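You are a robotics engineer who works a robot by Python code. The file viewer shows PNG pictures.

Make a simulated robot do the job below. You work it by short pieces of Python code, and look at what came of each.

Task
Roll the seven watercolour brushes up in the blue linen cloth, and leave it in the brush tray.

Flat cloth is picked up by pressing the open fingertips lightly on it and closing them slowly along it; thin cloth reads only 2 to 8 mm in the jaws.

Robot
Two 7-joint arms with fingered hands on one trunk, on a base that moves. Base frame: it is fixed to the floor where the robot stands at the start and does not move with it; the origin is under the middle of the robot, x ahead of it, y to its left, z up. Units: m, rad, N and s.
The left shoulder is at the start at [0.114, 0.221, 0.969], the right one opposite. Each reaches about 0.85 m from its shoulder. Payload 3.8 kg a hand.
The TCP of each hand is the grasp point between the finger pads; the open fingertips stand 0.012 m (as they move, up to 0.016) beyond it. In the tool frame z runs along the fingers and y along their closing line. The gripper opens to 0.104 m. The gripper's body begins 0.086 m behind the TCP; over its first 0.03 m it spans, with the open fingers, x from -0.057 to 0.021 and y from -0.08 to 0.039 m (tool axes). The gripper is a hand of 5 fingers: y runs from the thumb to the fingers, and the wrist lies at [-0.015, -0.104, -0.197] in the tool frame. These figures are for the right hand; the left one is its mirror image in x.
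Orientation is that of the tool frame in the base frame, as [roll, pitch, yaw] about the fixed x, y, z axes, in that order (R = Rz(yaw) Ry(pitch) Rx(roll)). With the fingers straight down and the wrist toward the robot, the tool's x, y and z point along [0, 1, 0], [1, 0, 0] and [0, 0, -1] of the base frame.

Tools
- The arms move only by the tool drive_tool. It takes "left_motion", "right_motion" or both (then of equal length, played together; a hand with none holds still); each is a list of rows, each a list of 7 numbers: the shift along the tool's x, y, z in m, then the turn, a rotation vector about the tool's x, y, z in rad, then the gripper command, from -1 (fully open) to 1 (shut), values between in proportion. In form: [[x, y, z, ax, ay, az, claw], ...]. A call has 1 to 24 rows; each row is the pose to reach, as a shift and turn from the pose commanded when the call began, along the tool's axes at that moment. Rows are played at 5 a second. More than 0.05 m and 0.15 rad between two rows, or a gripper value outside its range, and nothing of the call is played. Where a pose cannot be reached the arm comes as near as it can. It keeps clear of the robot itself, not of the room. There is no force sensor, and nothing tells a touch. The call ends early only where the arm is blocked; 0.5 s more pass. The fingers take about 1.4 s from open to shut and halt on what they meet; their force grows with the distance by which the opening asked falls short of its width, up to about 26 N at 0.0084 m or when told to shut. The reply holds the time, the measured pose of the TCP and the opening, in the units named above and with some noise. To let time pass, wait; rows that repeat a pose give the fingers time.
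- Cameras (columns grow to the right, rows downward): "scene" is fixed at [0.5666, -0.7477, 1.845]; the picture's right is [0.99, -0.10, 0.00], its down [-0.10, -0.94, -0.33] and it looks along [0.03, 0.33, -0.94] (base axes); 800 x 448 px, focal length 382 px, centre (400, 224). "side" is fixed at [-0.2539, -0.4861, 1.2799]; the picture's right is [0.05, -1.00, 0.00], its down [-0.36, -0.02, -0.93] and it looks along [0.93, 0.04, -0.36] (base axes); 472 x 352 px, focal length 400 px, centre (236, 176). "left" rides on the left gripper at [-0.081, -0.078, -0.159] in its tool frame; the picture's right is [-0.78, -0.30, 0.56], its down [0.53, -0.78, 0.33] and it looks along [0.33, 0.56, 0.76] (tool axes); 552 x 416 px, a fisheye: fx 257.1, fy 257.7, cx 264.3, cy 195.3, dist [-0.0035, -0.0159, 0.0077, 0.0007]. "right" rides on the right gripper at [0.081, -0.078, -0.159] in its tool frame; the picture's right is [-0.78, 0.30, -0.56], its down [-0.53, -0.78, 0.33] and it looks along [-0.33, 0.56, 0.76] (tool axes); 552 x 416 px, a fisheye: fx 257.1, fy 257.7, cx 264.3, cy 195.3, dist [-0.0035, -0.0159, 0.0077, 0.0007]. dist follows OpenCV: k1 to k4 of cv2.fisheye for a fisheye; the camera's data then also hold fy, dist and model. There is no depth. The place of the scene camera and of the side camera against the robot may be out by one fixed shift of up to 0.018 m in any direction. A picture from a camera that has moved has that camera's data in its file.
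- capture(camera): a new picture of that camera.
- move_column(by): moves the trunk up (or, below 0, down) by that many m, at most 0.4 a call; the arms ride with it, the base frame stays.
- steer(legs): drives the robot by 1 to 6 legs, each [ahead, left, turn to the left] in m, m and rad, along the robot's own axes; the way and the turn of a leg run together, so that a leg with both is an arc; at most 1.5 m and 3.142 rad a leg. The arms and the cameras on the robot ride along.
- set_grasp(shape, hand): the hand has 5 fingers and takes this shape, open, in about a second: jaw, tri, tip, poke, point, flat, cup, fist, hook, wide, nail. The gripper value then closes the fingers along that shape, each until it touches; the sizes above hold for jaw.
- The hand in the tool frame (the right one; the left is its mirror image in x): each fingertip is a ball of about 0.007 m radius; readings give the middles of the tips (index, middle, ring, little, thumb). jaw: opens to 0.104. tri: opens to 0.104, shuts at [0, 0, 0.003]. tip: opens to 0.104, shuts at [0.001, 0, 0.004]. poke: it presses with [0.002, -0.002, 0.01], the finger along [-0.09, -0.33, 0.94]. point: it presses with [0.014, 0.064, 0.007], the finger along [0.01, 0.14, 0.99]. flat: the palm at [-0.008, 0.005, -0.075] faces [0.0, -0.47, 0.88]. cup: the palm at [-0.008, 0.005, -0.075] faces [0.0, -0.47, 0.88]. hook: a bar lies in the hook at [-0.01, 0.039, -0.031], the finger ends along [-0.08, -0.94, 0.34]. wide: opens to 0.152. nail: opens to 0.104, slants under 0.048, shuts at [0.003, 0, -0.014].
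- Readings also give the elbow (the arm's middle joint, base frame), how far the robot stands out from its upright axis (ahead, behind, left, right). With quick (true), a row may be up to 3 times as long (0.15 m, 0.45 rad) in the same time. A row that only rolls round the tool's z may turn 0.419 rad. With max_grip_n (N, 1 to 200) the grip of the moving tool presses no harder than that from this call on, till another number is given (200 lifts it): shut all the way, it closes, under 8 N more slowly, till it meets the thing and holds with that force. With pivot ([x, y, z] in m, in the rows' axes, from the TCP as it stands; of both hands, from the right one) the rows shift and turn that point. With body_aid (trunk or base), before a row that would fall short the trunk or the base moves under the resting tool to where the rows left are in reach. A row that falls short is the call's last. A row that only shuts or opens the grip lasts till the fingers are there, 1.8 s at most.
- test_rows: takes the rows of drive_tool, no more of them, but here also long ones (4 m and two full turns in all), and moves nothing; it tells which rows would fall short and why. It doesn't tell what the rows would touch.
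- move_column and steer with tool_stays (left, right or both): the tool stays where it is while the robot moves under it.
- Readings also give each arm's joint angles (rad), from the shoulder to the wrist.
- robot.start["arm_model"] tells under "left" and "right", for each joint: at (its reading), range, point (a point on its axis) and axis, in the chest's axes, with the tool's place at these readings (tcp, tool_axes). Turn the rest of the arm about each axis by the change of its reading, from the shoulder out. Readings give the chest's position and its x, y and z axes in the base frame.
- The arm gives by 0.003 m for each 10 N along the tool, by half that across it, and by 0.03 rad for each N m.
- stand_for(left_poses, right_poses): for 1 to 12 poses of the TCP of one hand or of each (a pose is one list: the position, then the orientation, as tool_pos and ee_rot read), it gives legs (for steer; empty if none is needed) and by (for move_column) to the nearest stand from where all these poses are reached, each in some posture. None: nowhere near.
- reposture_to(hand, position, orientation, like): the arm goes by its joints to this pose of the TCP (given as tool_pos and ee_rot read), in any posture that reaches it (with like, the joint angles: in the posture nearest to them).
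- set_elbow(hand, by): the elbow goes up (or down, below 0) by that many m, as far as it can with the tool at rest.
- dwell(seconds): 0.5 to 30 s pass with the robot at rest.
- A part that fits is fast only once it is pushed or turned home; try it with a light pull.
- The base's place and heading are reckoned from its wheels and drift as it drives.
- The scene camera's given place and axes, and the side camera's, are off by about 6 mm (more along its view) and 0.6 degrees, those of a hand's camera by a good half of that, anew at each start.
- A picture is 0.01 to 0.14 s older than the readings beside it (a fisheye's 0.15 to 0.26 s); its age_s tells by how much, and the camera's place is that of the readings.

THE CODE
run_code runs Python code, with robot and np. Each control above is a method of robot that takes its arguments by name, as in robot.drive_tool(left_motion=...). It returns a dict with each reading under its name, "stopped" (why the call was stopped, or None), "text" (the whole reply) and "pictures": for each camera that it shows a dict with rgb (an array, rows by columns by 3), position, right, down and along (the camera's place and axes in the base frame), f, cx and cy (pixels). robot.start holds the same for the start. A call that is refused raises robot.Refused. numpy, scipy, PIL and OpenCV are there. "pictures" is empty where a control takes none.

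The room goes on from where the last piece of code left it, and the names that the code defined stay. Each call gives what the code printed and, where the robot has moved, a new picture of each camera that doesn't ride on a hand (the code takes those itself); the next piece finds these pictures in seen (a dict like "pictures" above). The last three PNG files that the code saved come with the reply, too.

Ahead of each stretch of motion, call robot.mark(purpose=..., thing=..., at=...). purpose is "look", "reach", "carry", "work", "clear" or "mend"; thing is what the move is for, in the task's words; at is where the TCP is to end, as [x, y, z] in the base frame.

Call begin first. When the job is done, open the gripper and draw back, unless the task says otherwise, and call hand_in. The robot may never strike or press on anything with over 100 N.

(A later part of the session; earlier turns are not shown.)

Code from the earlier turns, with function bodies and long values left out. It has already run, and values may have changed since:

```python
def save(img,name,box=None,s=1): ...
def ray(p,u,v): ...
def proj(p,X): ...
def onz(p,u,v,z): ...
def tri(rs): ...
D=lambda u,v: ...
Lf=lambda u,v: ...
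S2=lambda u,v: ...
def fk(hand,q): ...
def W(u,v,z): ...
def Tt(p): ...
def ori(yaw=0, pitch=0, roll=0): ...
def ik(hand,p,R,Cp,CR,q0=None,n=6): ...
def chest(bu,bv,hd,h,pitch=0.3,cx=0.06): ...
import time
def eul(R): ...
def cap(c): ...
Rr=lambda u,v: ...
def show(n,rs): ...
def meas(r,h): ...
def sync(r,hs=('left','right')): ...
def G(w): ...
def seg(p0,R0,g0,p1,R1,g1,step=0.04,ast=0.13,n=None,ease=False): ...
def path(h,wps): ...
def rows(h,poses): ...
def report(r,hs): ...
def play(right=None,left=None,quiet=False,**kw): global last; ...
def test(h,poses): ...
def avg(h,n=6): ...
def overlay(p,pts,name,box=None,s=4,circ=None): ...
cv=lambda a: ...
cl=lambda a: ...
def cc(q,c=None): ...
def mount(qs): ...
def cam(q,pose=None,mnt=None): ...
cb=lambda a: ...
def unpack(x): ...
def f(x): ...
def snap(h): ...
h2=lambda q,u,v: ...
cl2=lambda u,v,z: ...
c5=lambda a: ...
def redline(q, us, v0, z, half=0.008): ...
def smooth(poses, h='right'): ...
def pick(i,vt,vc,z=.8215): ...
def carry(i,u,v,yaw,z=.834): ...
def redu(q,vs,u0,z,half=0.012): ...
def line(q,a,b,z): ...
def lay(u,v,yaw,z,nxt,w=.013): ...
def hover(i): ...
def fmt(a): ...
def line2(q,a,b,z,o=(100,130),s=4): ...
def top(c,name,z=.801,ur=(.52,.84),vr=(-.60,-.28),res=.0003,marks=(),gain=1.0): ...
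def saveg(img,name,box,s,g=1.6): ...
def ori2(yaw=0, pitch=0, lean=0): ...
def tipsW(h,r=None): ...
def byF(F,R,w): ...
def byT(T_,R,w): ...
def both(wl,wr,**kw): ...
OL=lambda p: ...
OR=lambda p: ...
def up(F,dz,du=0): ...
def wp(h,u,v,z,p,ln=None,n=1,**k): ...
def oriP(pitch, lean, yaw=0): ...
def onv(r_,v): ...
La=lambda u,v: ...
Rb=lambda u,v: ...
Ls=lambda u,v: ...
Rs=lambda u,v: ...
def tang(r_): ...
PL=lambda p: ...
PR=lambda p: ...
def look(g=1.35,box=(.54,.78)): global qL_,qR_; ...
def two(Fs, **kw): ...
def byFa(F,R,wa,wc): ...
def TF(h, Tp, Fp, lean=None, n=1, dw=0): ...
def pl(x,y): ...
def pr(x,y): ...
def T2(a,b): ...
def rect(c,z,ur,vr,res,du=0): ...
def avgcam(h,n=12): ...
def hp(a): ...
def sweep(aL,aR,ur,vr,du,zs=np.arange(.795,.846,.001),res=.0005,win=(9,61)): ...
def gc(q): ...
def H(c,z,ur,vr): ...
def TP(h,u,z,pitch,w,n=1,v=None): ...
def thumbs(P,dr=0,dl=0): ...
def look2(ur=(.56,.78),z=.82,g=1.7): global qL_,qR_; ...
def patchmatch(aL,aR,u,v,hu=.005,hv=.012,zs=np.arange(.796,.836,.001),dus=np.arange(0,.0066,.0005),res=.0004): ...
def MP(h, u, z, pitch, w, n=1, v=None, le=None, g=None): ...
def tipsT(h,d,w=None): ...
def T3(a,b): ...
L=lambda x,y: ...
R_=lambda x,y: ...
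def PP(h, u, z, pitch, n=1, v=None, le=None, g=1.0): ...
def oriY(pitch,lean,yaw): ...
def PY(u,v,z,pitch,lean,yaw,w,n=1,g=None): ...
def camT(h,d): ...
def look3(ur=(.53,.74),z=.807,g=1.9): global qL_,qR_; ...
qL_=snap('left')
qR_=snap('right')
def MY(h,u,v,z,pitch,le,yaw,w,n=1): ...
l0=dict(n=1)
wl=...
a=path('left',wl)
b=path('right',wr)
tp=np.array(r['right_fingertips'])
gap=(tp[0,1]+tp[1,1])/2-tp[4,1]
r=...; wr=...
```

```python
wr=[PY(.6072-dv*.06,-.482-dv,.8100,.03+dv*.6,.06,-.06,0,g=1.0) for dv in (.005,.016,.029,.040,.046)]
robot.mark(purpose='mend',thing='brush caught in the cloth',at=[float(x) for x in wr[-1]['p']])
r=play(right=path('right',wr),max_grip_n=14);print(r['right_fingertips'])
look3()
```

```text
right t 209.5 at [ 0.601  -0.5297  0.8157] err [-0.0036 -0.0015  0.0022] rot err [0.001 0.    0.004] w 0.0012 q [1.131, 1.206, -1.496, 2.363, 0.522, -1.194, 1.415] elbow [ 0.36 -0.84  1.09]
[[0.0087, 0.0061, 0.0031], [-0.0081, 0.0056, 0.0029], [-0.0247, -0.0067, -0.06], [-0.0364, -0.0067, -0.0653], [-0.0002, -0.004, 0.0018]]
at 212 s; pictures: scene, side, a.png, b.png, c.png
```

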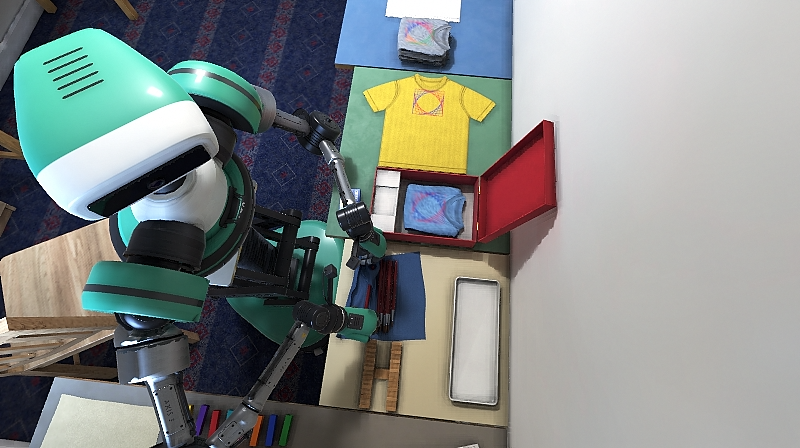

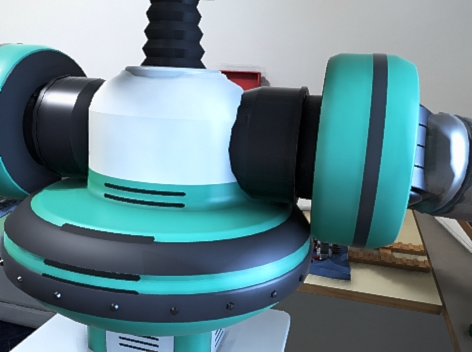

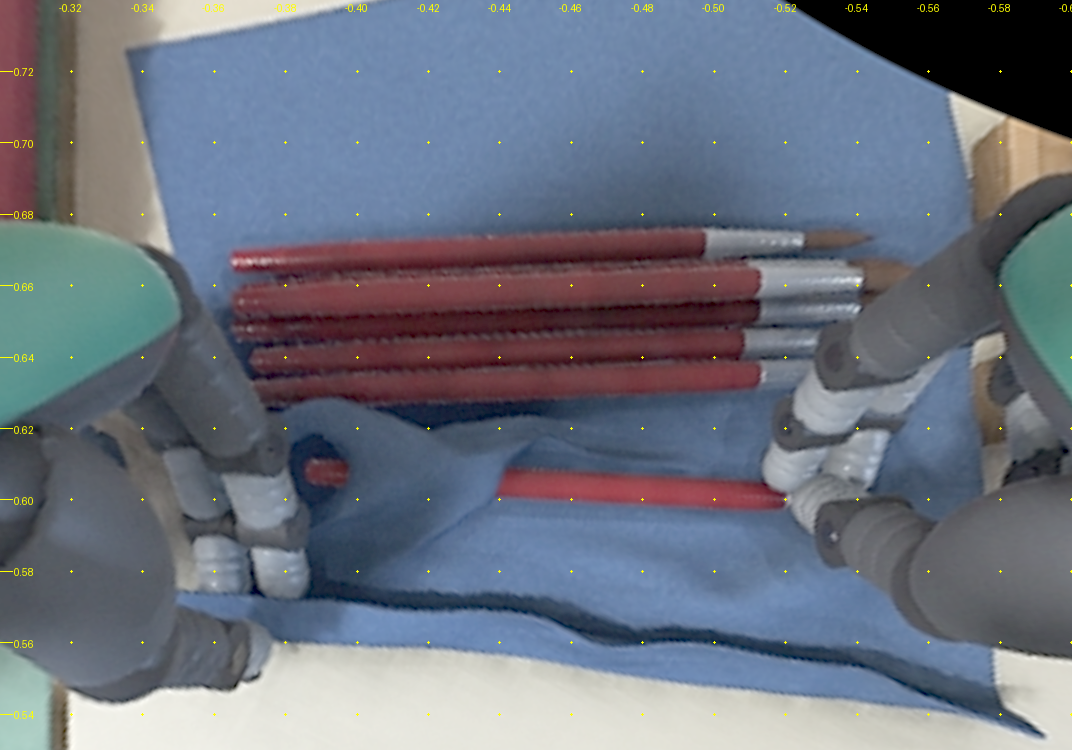

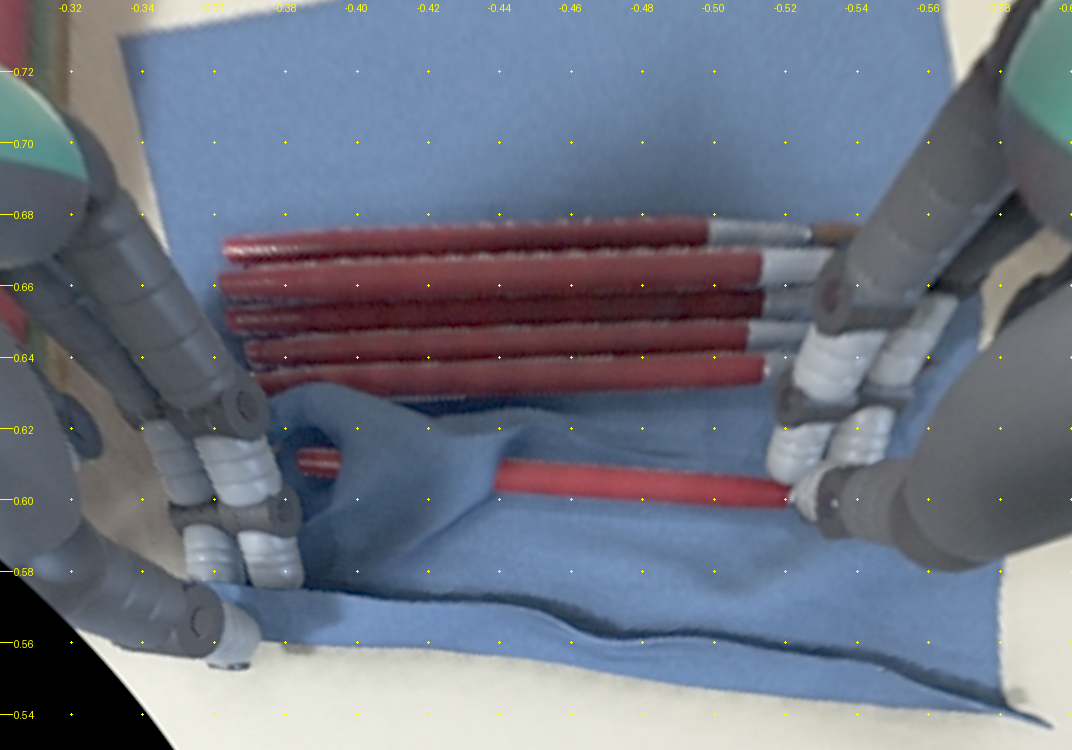

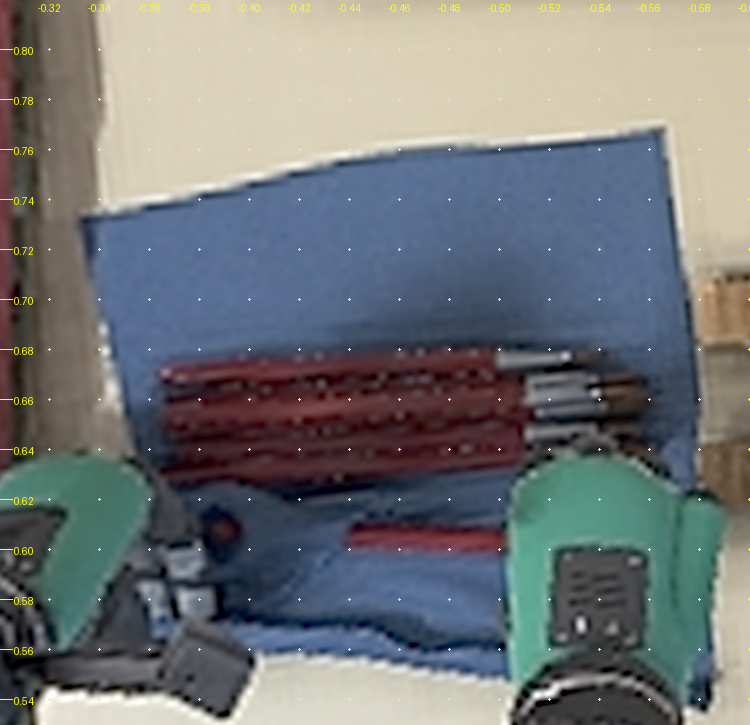

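```python
robot.mark(purpose='mend',thing='brush caught in the cloth',at=[float(x) for x in W(.58,-.586,.814)])
r=play(left=path('left',[dict(g=1.0,n=1)]),max_grip_n=14);print(r['left_width'],r['left_fingertips'])
wr=[PY(u,v,.8106,.06,.06,y,0,g=1.0) for u,v,y in ((.6025,-.533,-.07),(.597,-.545,-.10),(.590,-.558,-.13),(.584,-.571,-.16),(.581,-.582,-.17),(.580,-.587,-.17))]
test('right',path('right',wr))
r=play(right=path('right',wr),max_grip_n=14);print(r['right_fingertips'])
def look4(ur=(.52,.74),z=.807,g=1.9):
    global qL_,qR_
    time.sleep(.4);qL_=snap('left');qR_=snap('right')
    top(cam(qL_),'a.png',z=z,ur=ur,vr=(-.66,-.32),res=.0003,gain=g)
    top(cam(qR_),'b.png',z=z,ur=ur,vr=(-.66,-.32),res=.0003,gain=g)
    top(cap('scene'),'c.png',z=z,ur=(.50,.82),vr=(-.68,-.30),res=.00045,gain=1.5)
look4()
```

```text
left t 212.8 at [ 0.5709 -0.3715  0.8177] err [0.0002 0.0006 0.0008] rot err [0.001 0.004 0.005] w 0.0 q [0.681, 0.349, -0.923, 1.991, 0.618, -1.815, 1.19] elbow [ 0.42 -0.06  0.92]
0.0 [[-0.0099, 0.0039, 0.0044], [0.0089, 0.0036, 0.0045], [0.0256, -0.0069, -0.0563], [0.036, -0.0082, -0.0617], [-0.0009, -0.0063, 0.0035]]
every row is in reach
right fingertips at the last pose, as now bent (base frame): [[0.451, -0.689, 0.812], [0.445, -0.705, 0.811], [0.43, -0.721, 0.873], [0.425, -0.732, 0.879], [0.44, -0.695, 0.814]]
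right t 214.6 at [ 0.5765 -0.5858  0.8152] err [-0.0037  0.0014  0.0011] rot err [-0.001  0.002 -0.003] w 0.0012 q [1.077, 1.429, -1.487, 2.445, 0.497, -1.108, 1.464] elbow [ 0.3  -0.86  1.12]
[[0.0087, 0.0061, 0.0031], [-0.0086, 0.0051, 0.0038], [-0.0254, -0.0067, -0.061], [-0.0358, -0.0069, -0.0668], [0.0015, -0.0038, 0.0011]]
at 217 s; pictures: scene, side, a.png, b.png, c.png
```

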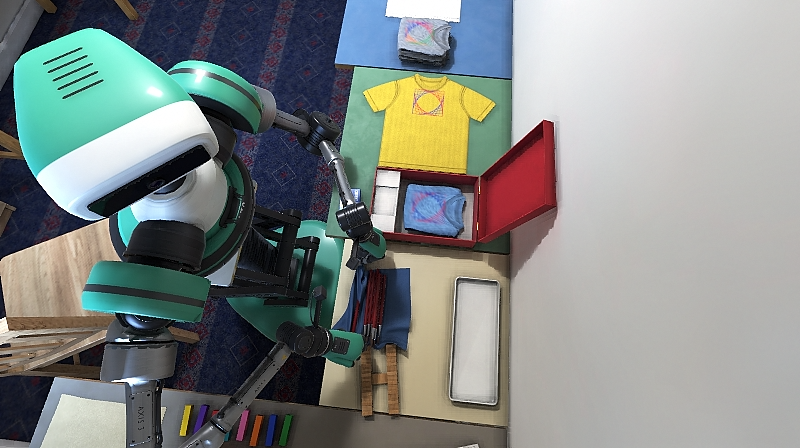

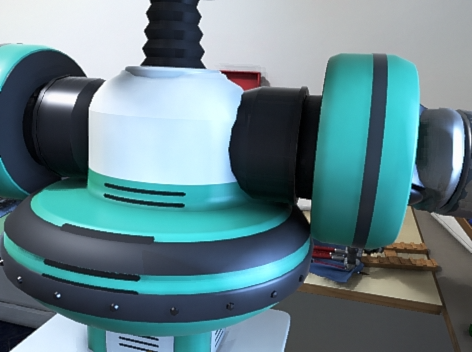

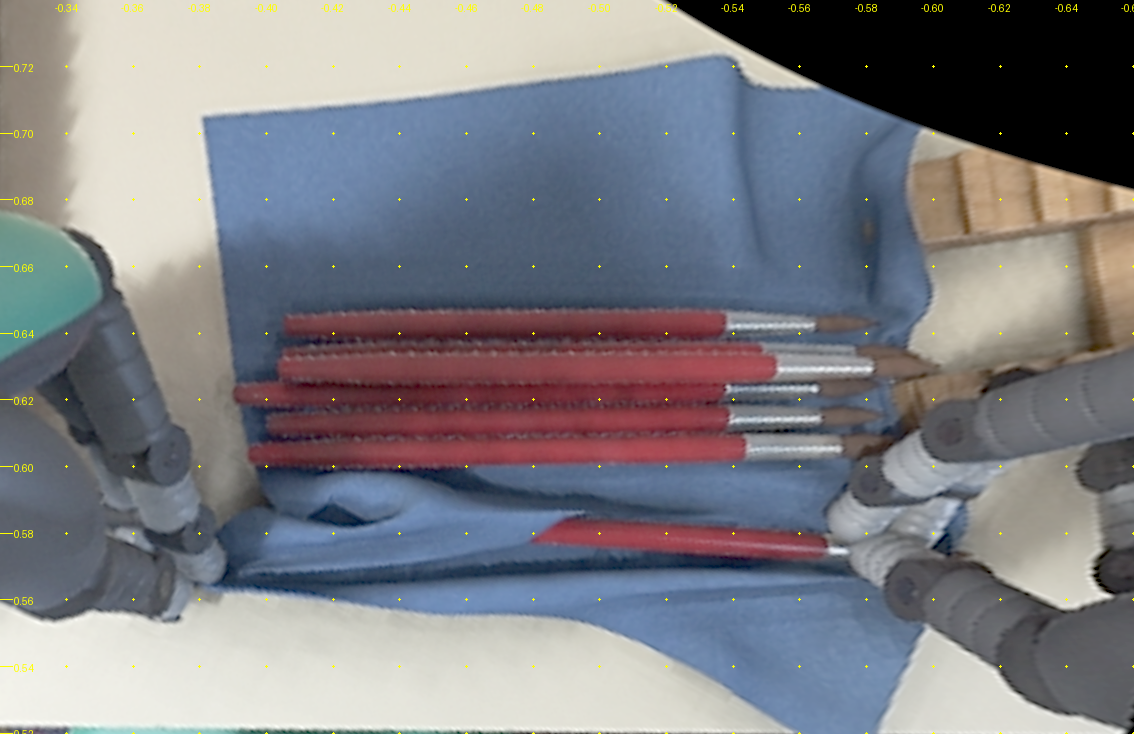

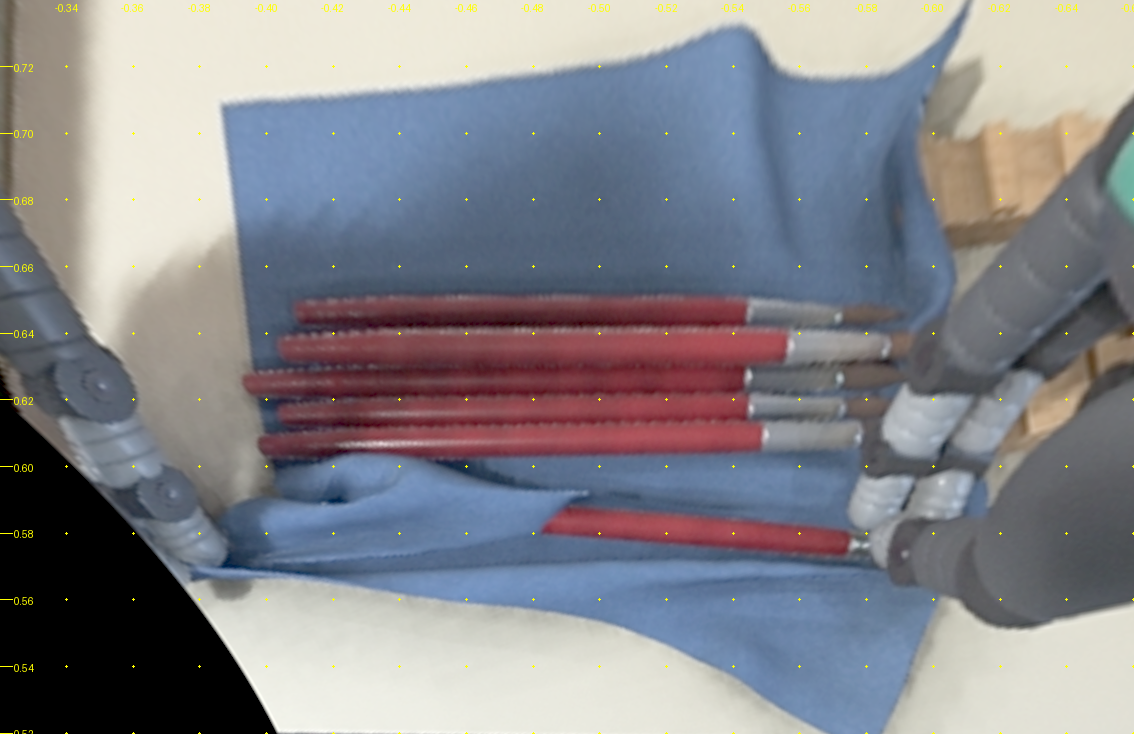

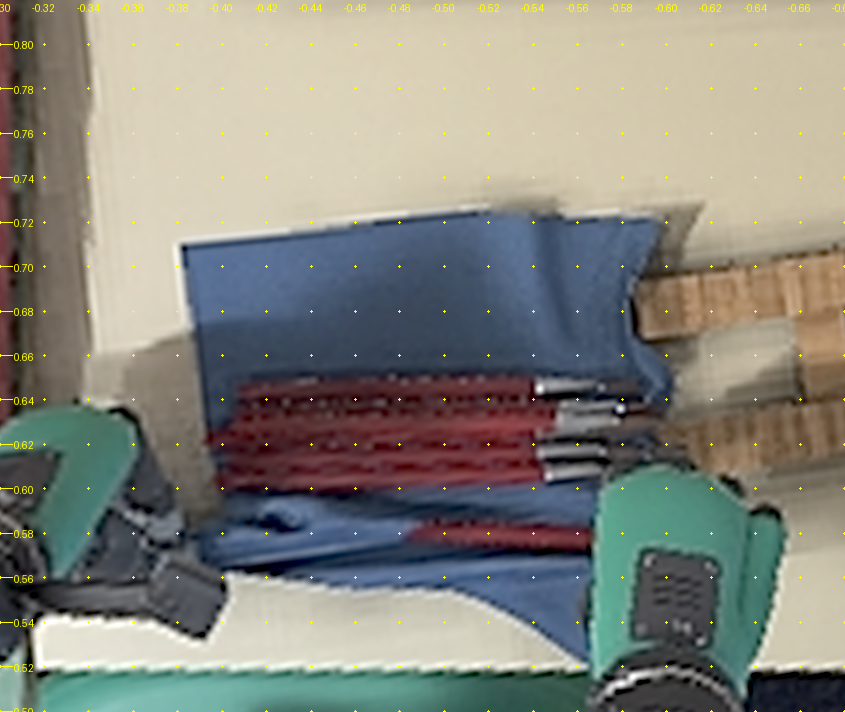

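```python
wr=[PY(.580,-.586,.817,.06,.06,-.16,.005),PY(.579,-.570,.823,.06,.06,-.12,.0095),PY(.579,-.553,.821,.05,.06,-.09,.0095),PY(.579,-.548,.8195,.04,.06,-.08,.0095)]
robot.mark(purpose='mend',thing='brush caught in the cloth',at=[float(x) for x in wr[-1]['p']])
r=play(right=path('right',wr),max_grip_n=14)
look4()
top(cam(qR_),'b.png',z=.806,ur=(.54,.63),vr=(-.63,-.46),res=.00016,gain=1.9)
```

```text
right t 217.9 at [ 0.5759 -0.5523  0.8243] err [-0.0032 -0.0041  0.0013] rot err [-0.004 -0.005  0.004] w 0.0107 q [1.075, 1.335, -1.473, 2.47, 0.469, -1.176, 1.442] elbow [ 0.33 -0.85  1.1 ]
at 219 s; pictures: scene, side, a.png, c.png, b.png
```

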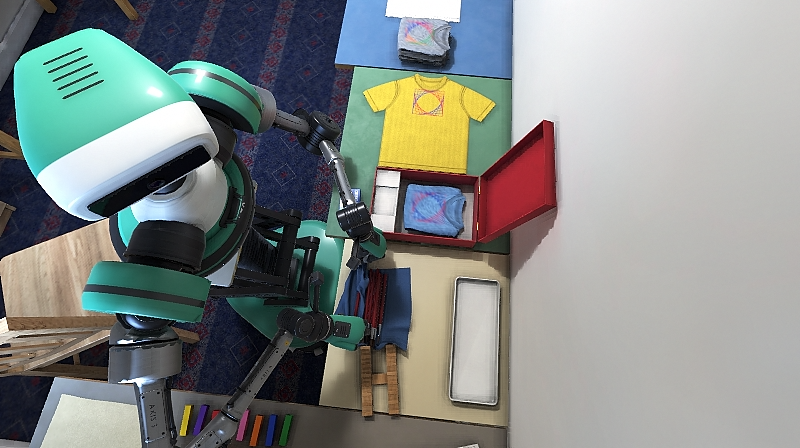

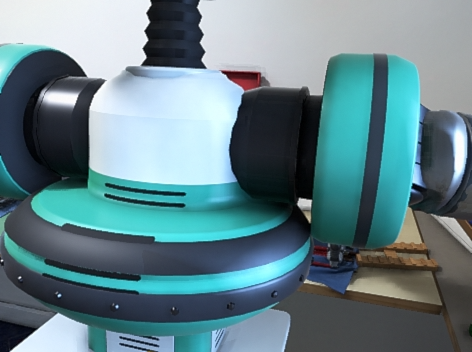

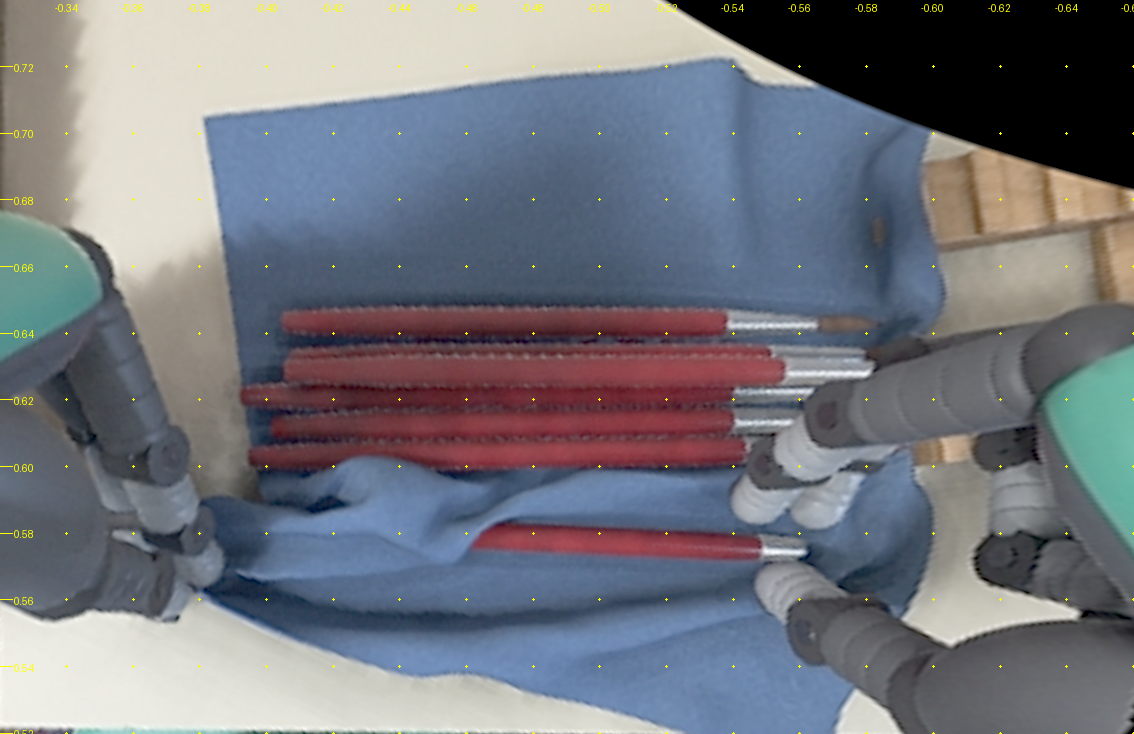

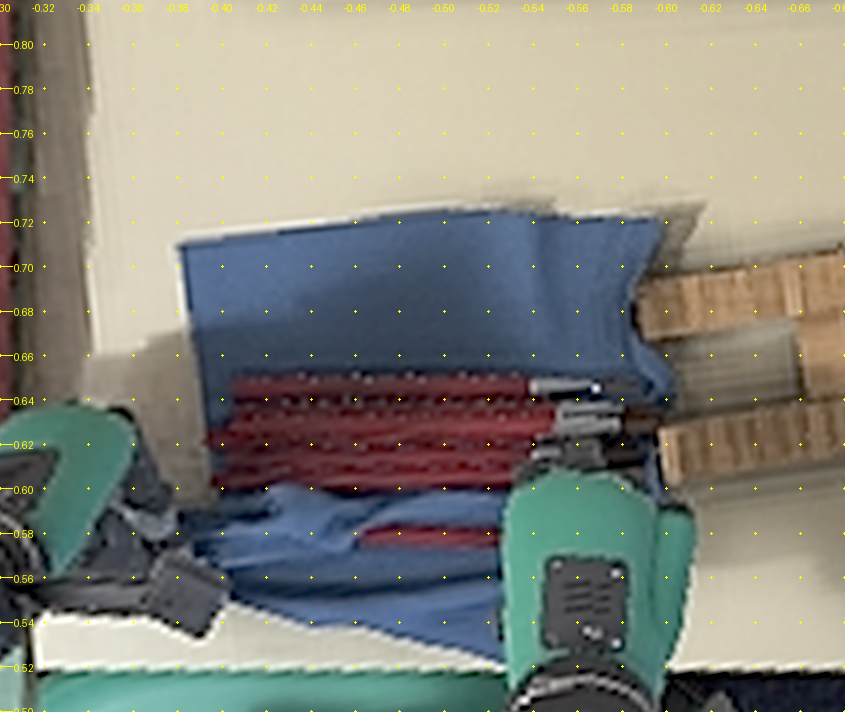

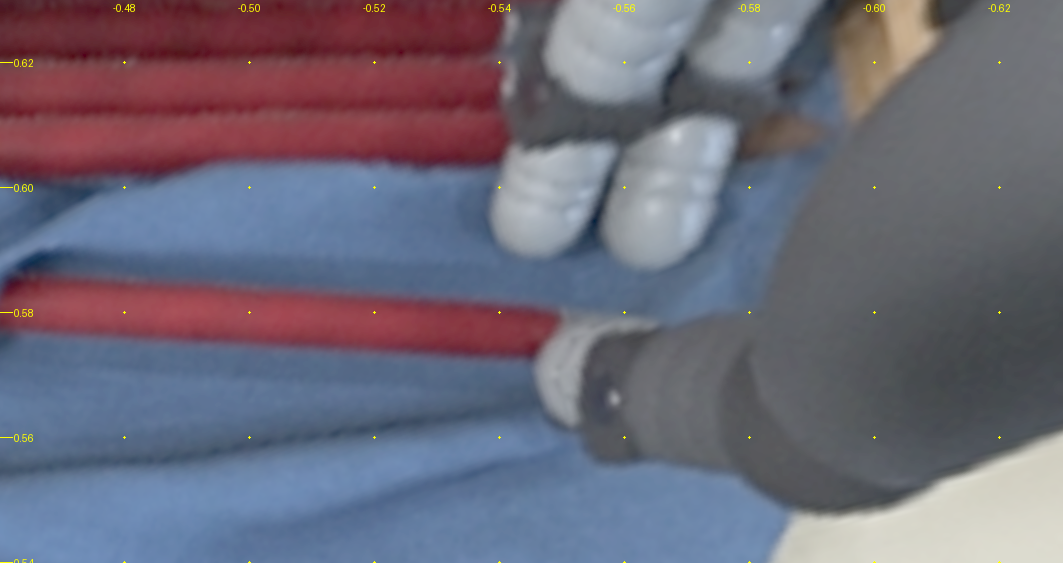

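```python
wr=[PY(.580,-.525,.824,.05,.06,-.07,.0095),PY(.5808,-.497,.824,.05,.06,-.06,.0095),PY(.581,-.488,.818,.04,.06,-.06,.0095),PY(.581,-.487,.812,.04,.06,-.06,.0095),PY(.581,-.487,.809,.04,.06,-.06,.0095)]
test('right',path('right',wr))
robot.mark(purpose='mend',thing='brush caught in the cloth',at=[float(x) for x in wr[-1]['p']])
r=play(right=path('right',wr),max_grip_n=11)
r=play(right=path('right',[dict(g=1.0,n=1)]),max_grip_n=11)
tp=np.array(r['right_fingertips']);gap=(tp[0,1]+tp[1,1])/2-tp[4,1];print('gap',gap,tp[[0,1,4]].tolist())
look4()
```

```text
every row is in reach
right fingertips at the last pose, as now bent (base frame): [[0.478, -0.592, 0.809], [0.474, -0.61, 0.808], [0.452, -0.624, 0.867], [0.448, -0.636, 0.873], [0.452, -0.594, 0.81]]
right t 220.5 at [ 0.576  -0.49    0.8132] err [-0.0051 -0.0028  0.0007] rot err [ 0.    -0.004  0.001] w 0.0107 q [1.096, 1.091, -1.532, 2.421, 0.407, -1.335, 1.525] elbow [ 0.38 -0.82  1.07]
right t 221.4 at [ 0.5763 -0.4901  0.8137] err [-0.0048 -0.0029  0.0012] rot err [-0.001 -0.005  0.002] w 0.0 q [1.098, 1.091, -1.531, 2.423, 0.408, -1.335, 1.525] elbow [ 0.38 -0.82  1.07]
gap 0.01735 [[0.0089, 0.0069, 0.0048], [-0.0083, 0.008, 0.004], [0.0004, -0.0099, 0.0043]]
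at 224 s; pictures: scene, side, a.png, b.png, c.png
```

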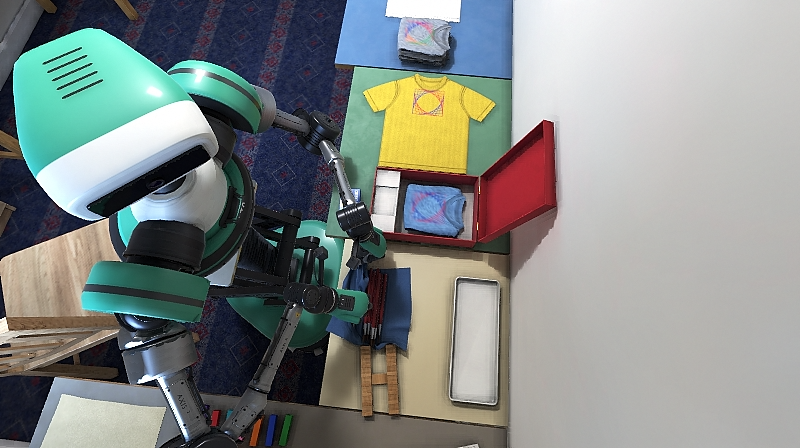

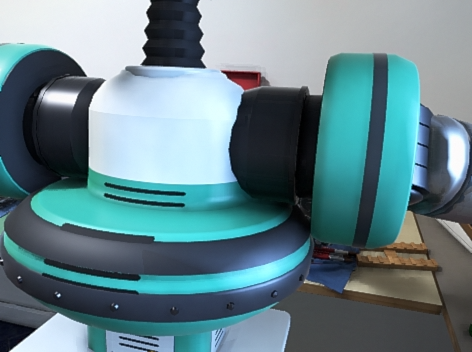

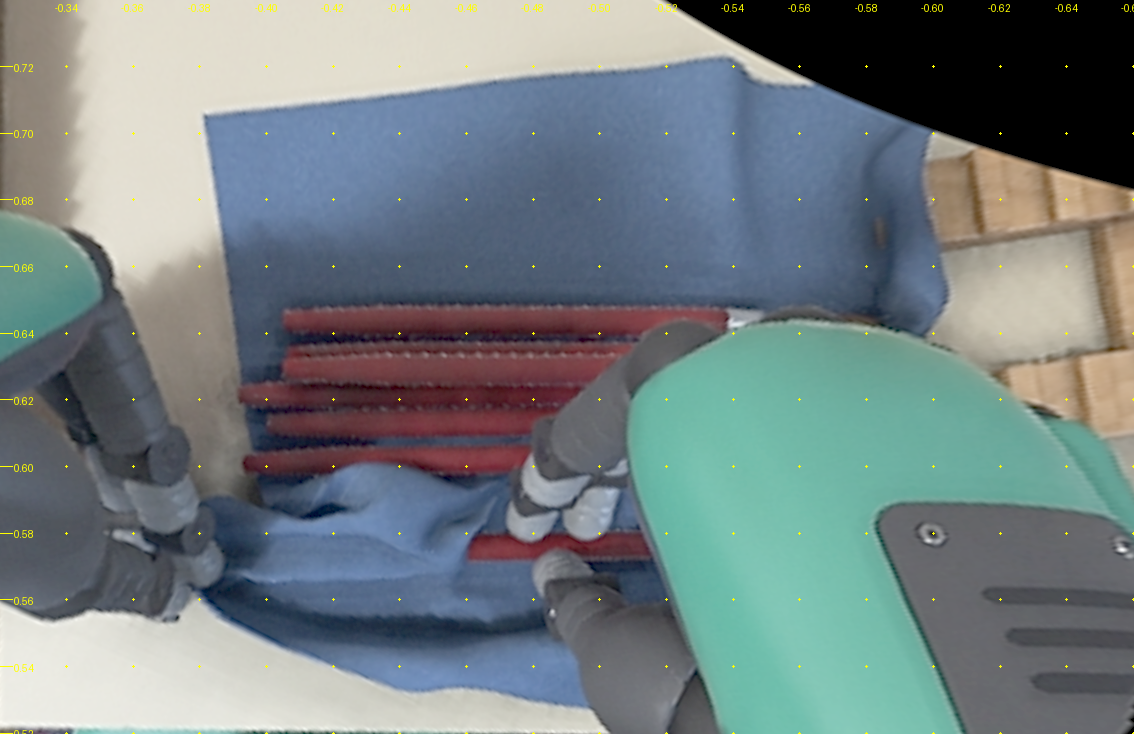

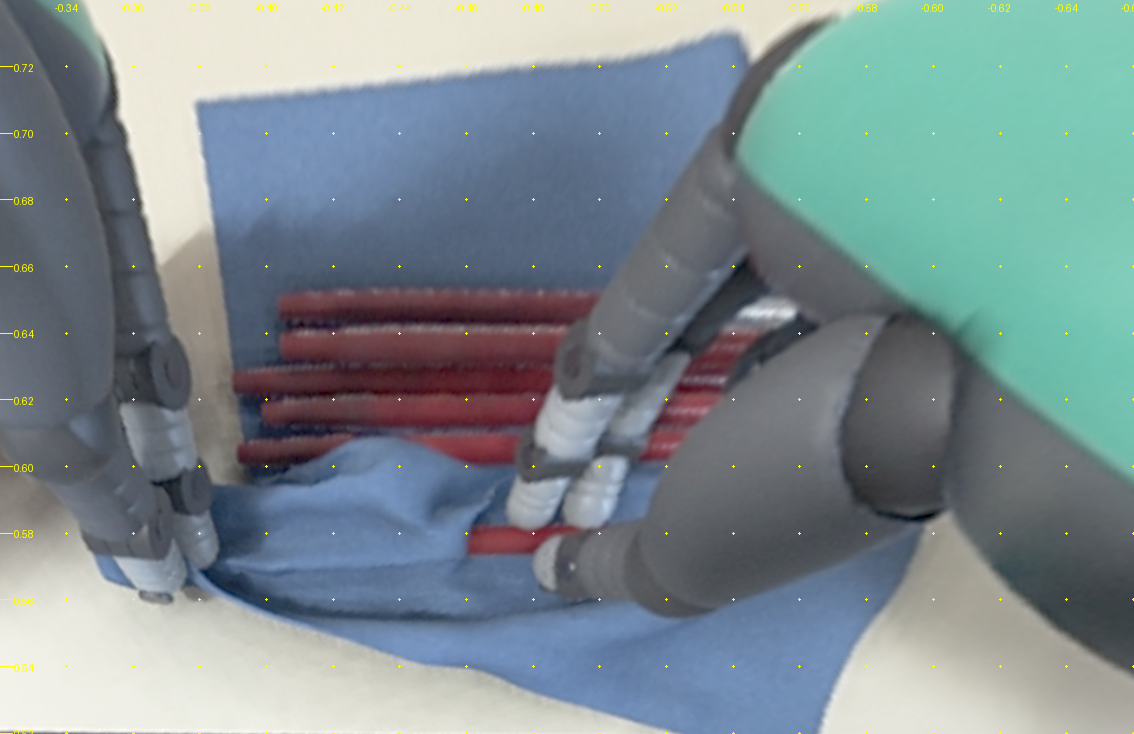

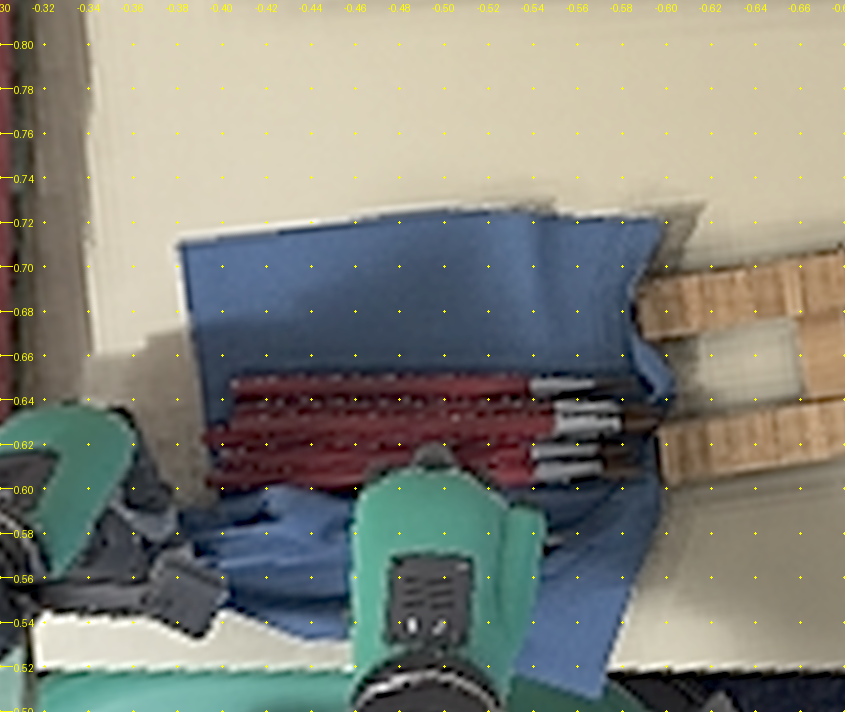

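```python
wr=[PY(.5805-dv*.03,-.487-dv,.8096,.04+dv*.4,.06,-.05,.0045) for dv in (.003,.011,.022,.033,.044,.052,.056)]
robot.mark(purpose='mend',thing='brush caught in the cloth',at=[float(x) for x in wr[-1]['p']])
r=play(right=path('right',wr),max_grip_n=11);print(r['right_fingertips'])
look4()
```

```text
right t 225.6 at [ 0.5753 -0.5467  0.8149] err [-0.0037 -0.0035  0.0018] rot err [0.003 0.001 0.004] w 0.005 q [1.091, 1.314, -1.501, 2.438, 0.494, -1.145, 1.41] elbow [ 0.33 -0.85  1.1 ]
[[0.0092, 0.0073, 0.0045], [-0.0097, 0.0072, 0.0021], [-0.0238, -0.0078, -0.0593], [-0.0355, -0.008, -0.0641], [0.0007, -0.0098, 0.0018]]
at 228 s; pictures: scene, side, a.png, b.png, c.png
```

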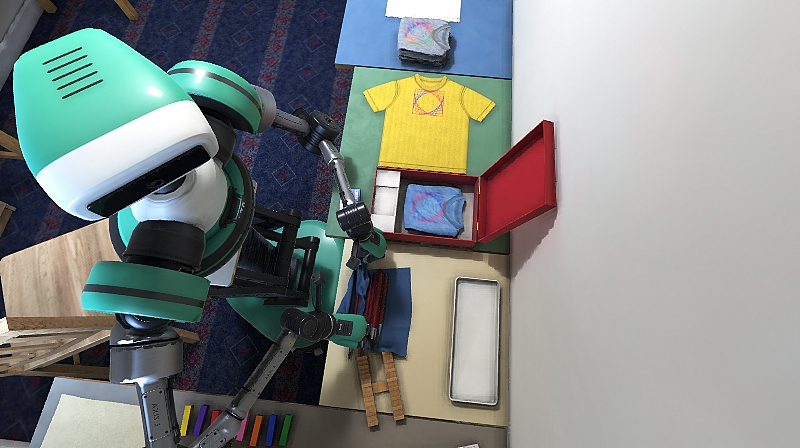

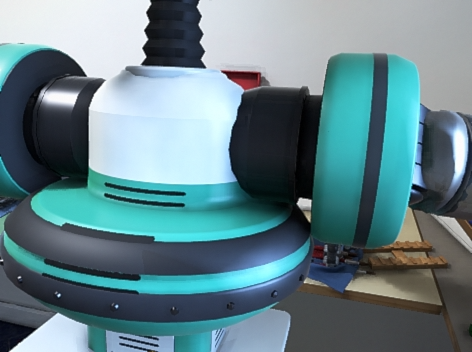

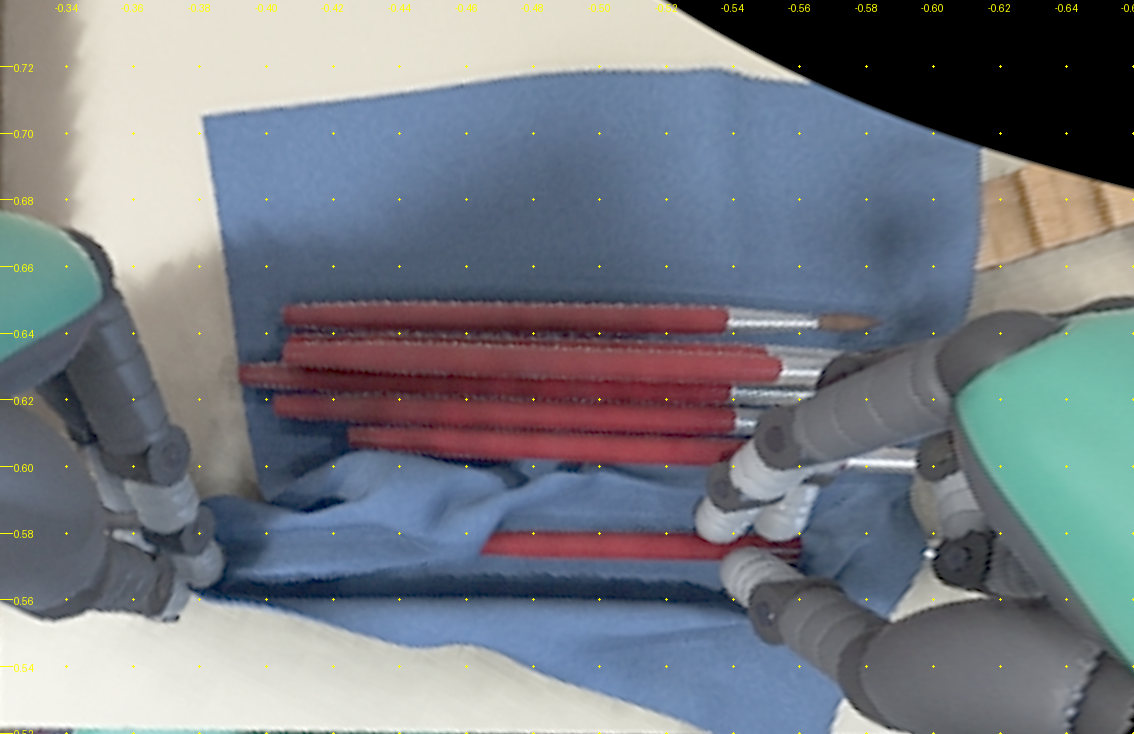

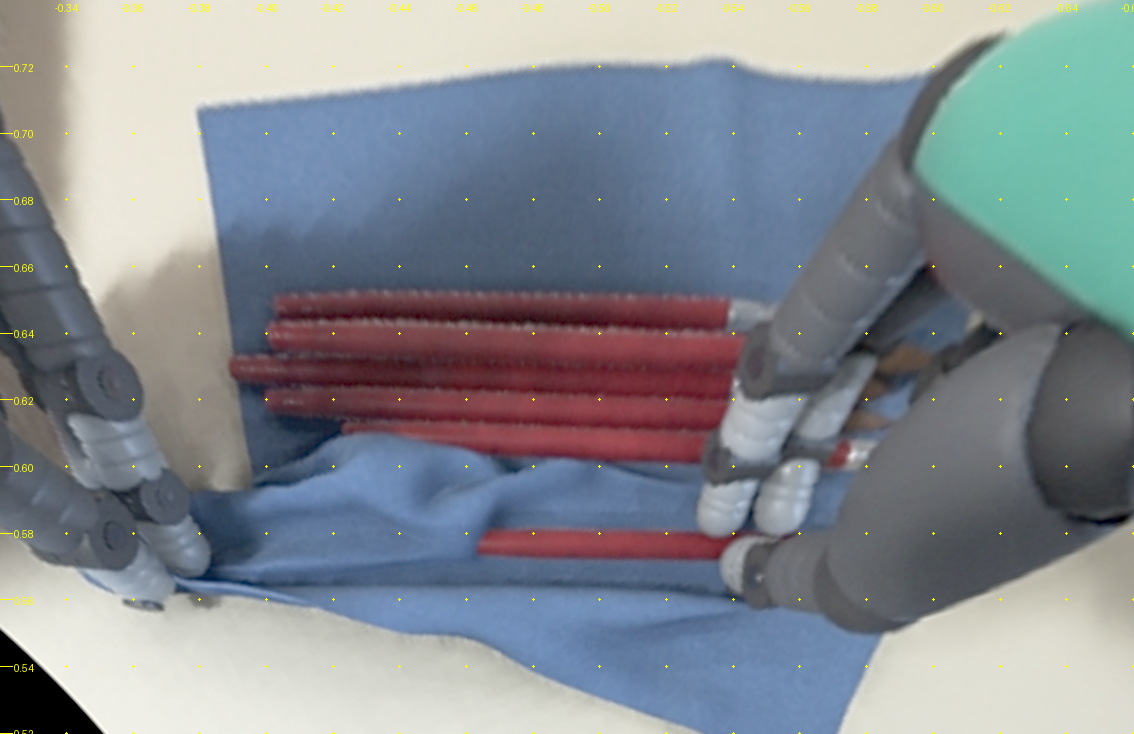

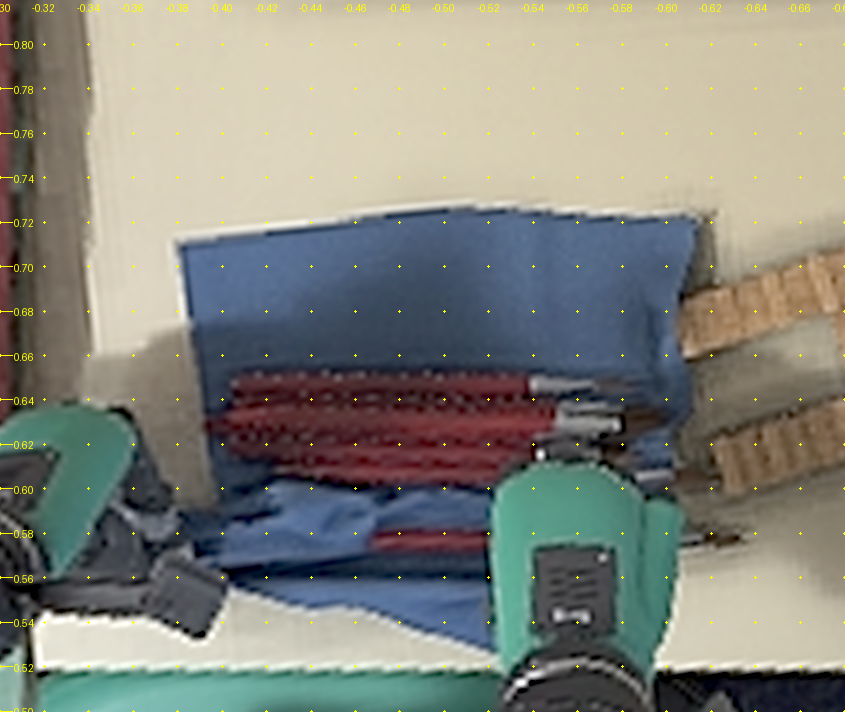

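```python
import inspect
qL_=snap('left');qR_=snap('right')
top(cam(qR_),'b.png',z=.805,ur=(.50,.74),vr=(-.76,-.40),res=.0003,gain=1.9)
top(cam(qL_),'a.png',z=.805,ur=(.50,.74),vr=(-.70,-.34),res=.0003,gain=1.9)
top(cap('scene'),'c.png',z=.805,ur=(.48,1.0),vr=(-.88,-.25),res=.0006,gain=1.5)
```

```text
at 228 s; pictures: b.png, a.png, c.png
```

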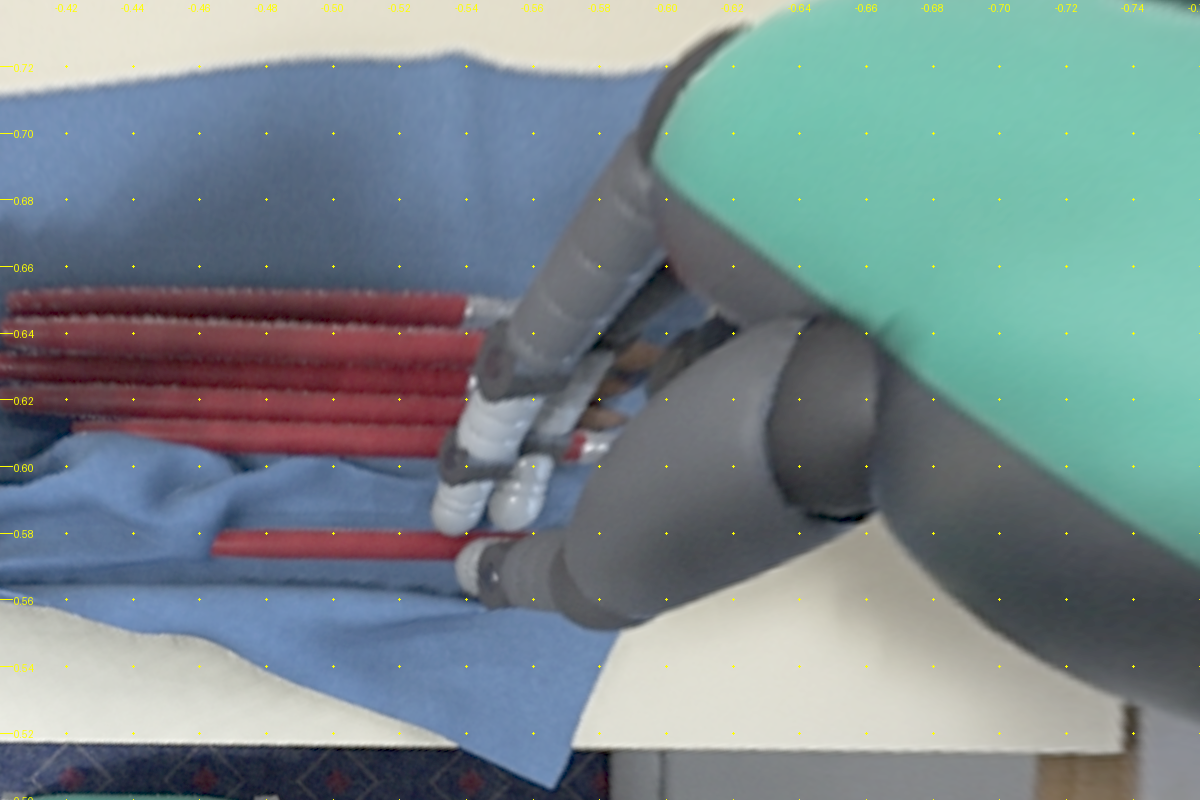

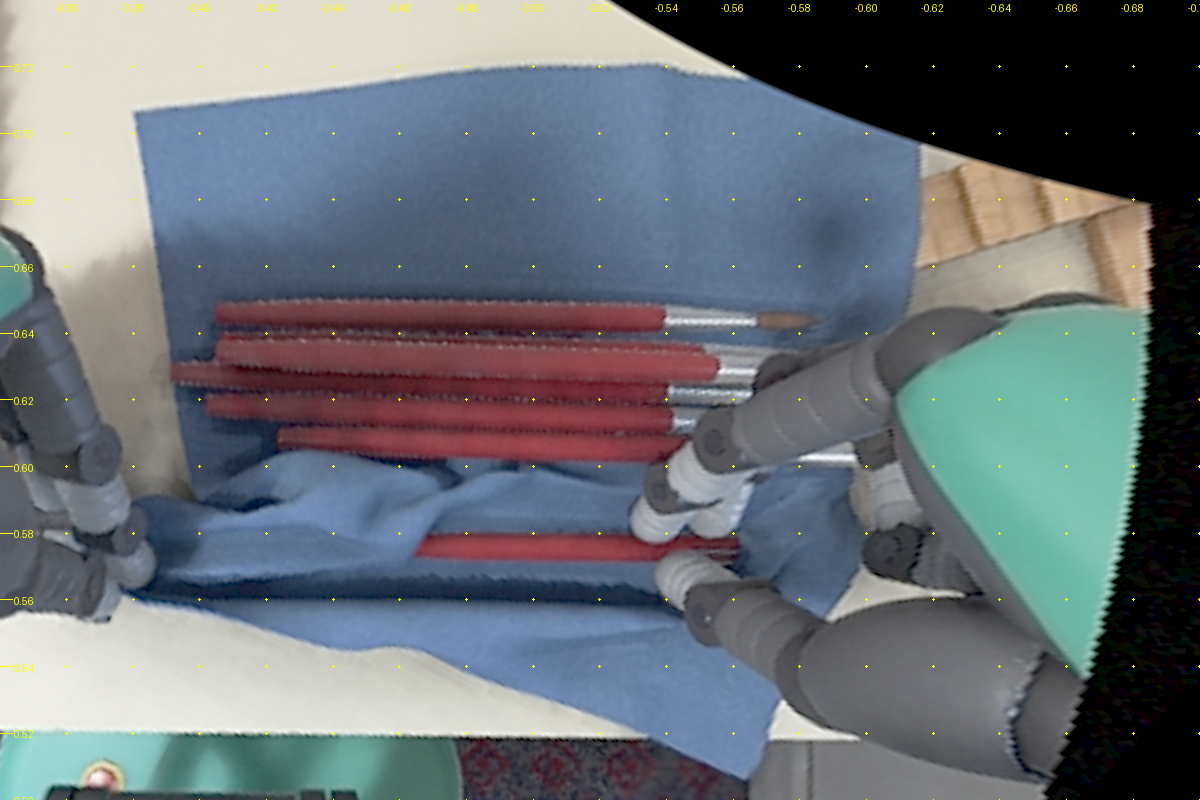

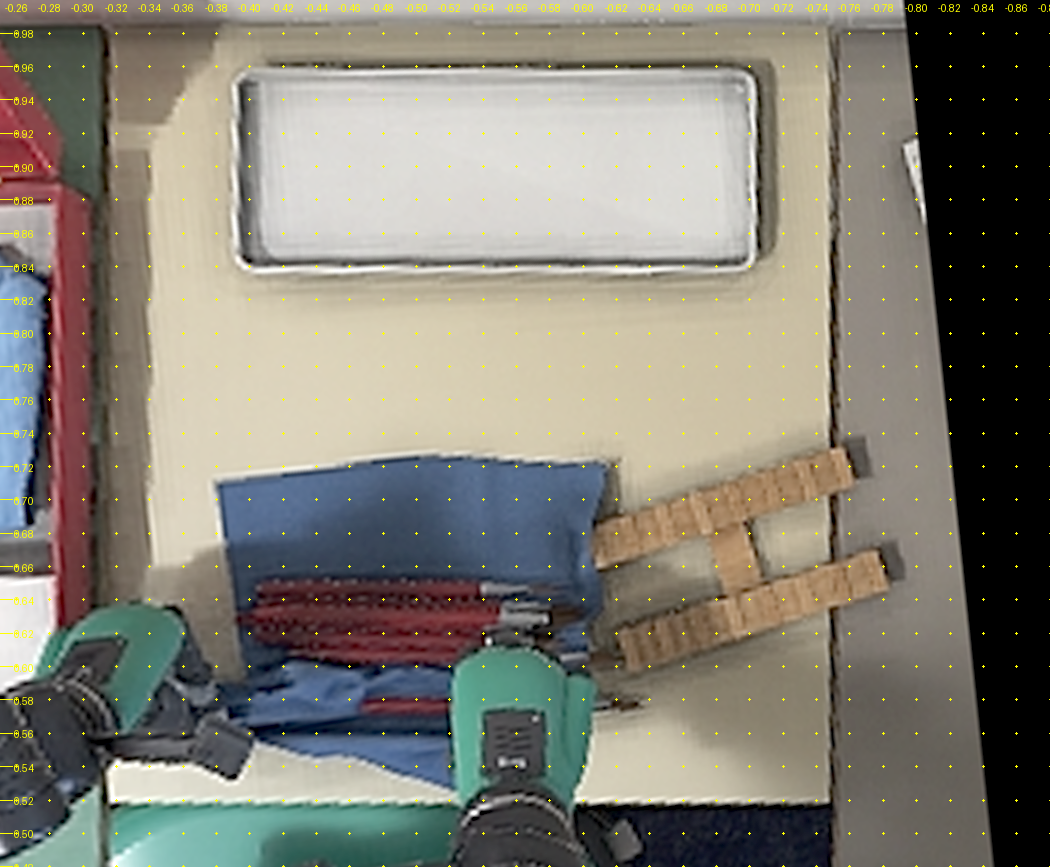

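```python
robot.mark(purpose='mend',thing='watercolour brush caught in the cloth',at=W(.576,-.606,.822).tolist())
wp=[PY(.5788,-.543,.816,.06,.06,0,.008),PY(.578,-.55,.826,.06,.06,0,.010),PY(.577,-.58,.828,.06,.06,0,.010),PY(.576,-.606,.826,.06,.06,0,.010)]
pp=path('right',wp)
print(test('right',pp))
```

```text
every row is in reach
right fingertips at the last pose, as now bent (base frame): [[0.442, -0.706, 0.826], [0.441, -0.723, 0.825], [0.425, -0.74, 0.886], [0.422, -0.752, 0.891], [0.425, -0.71, 0.828]]
None
at 228 s; pictures: scene, side
```

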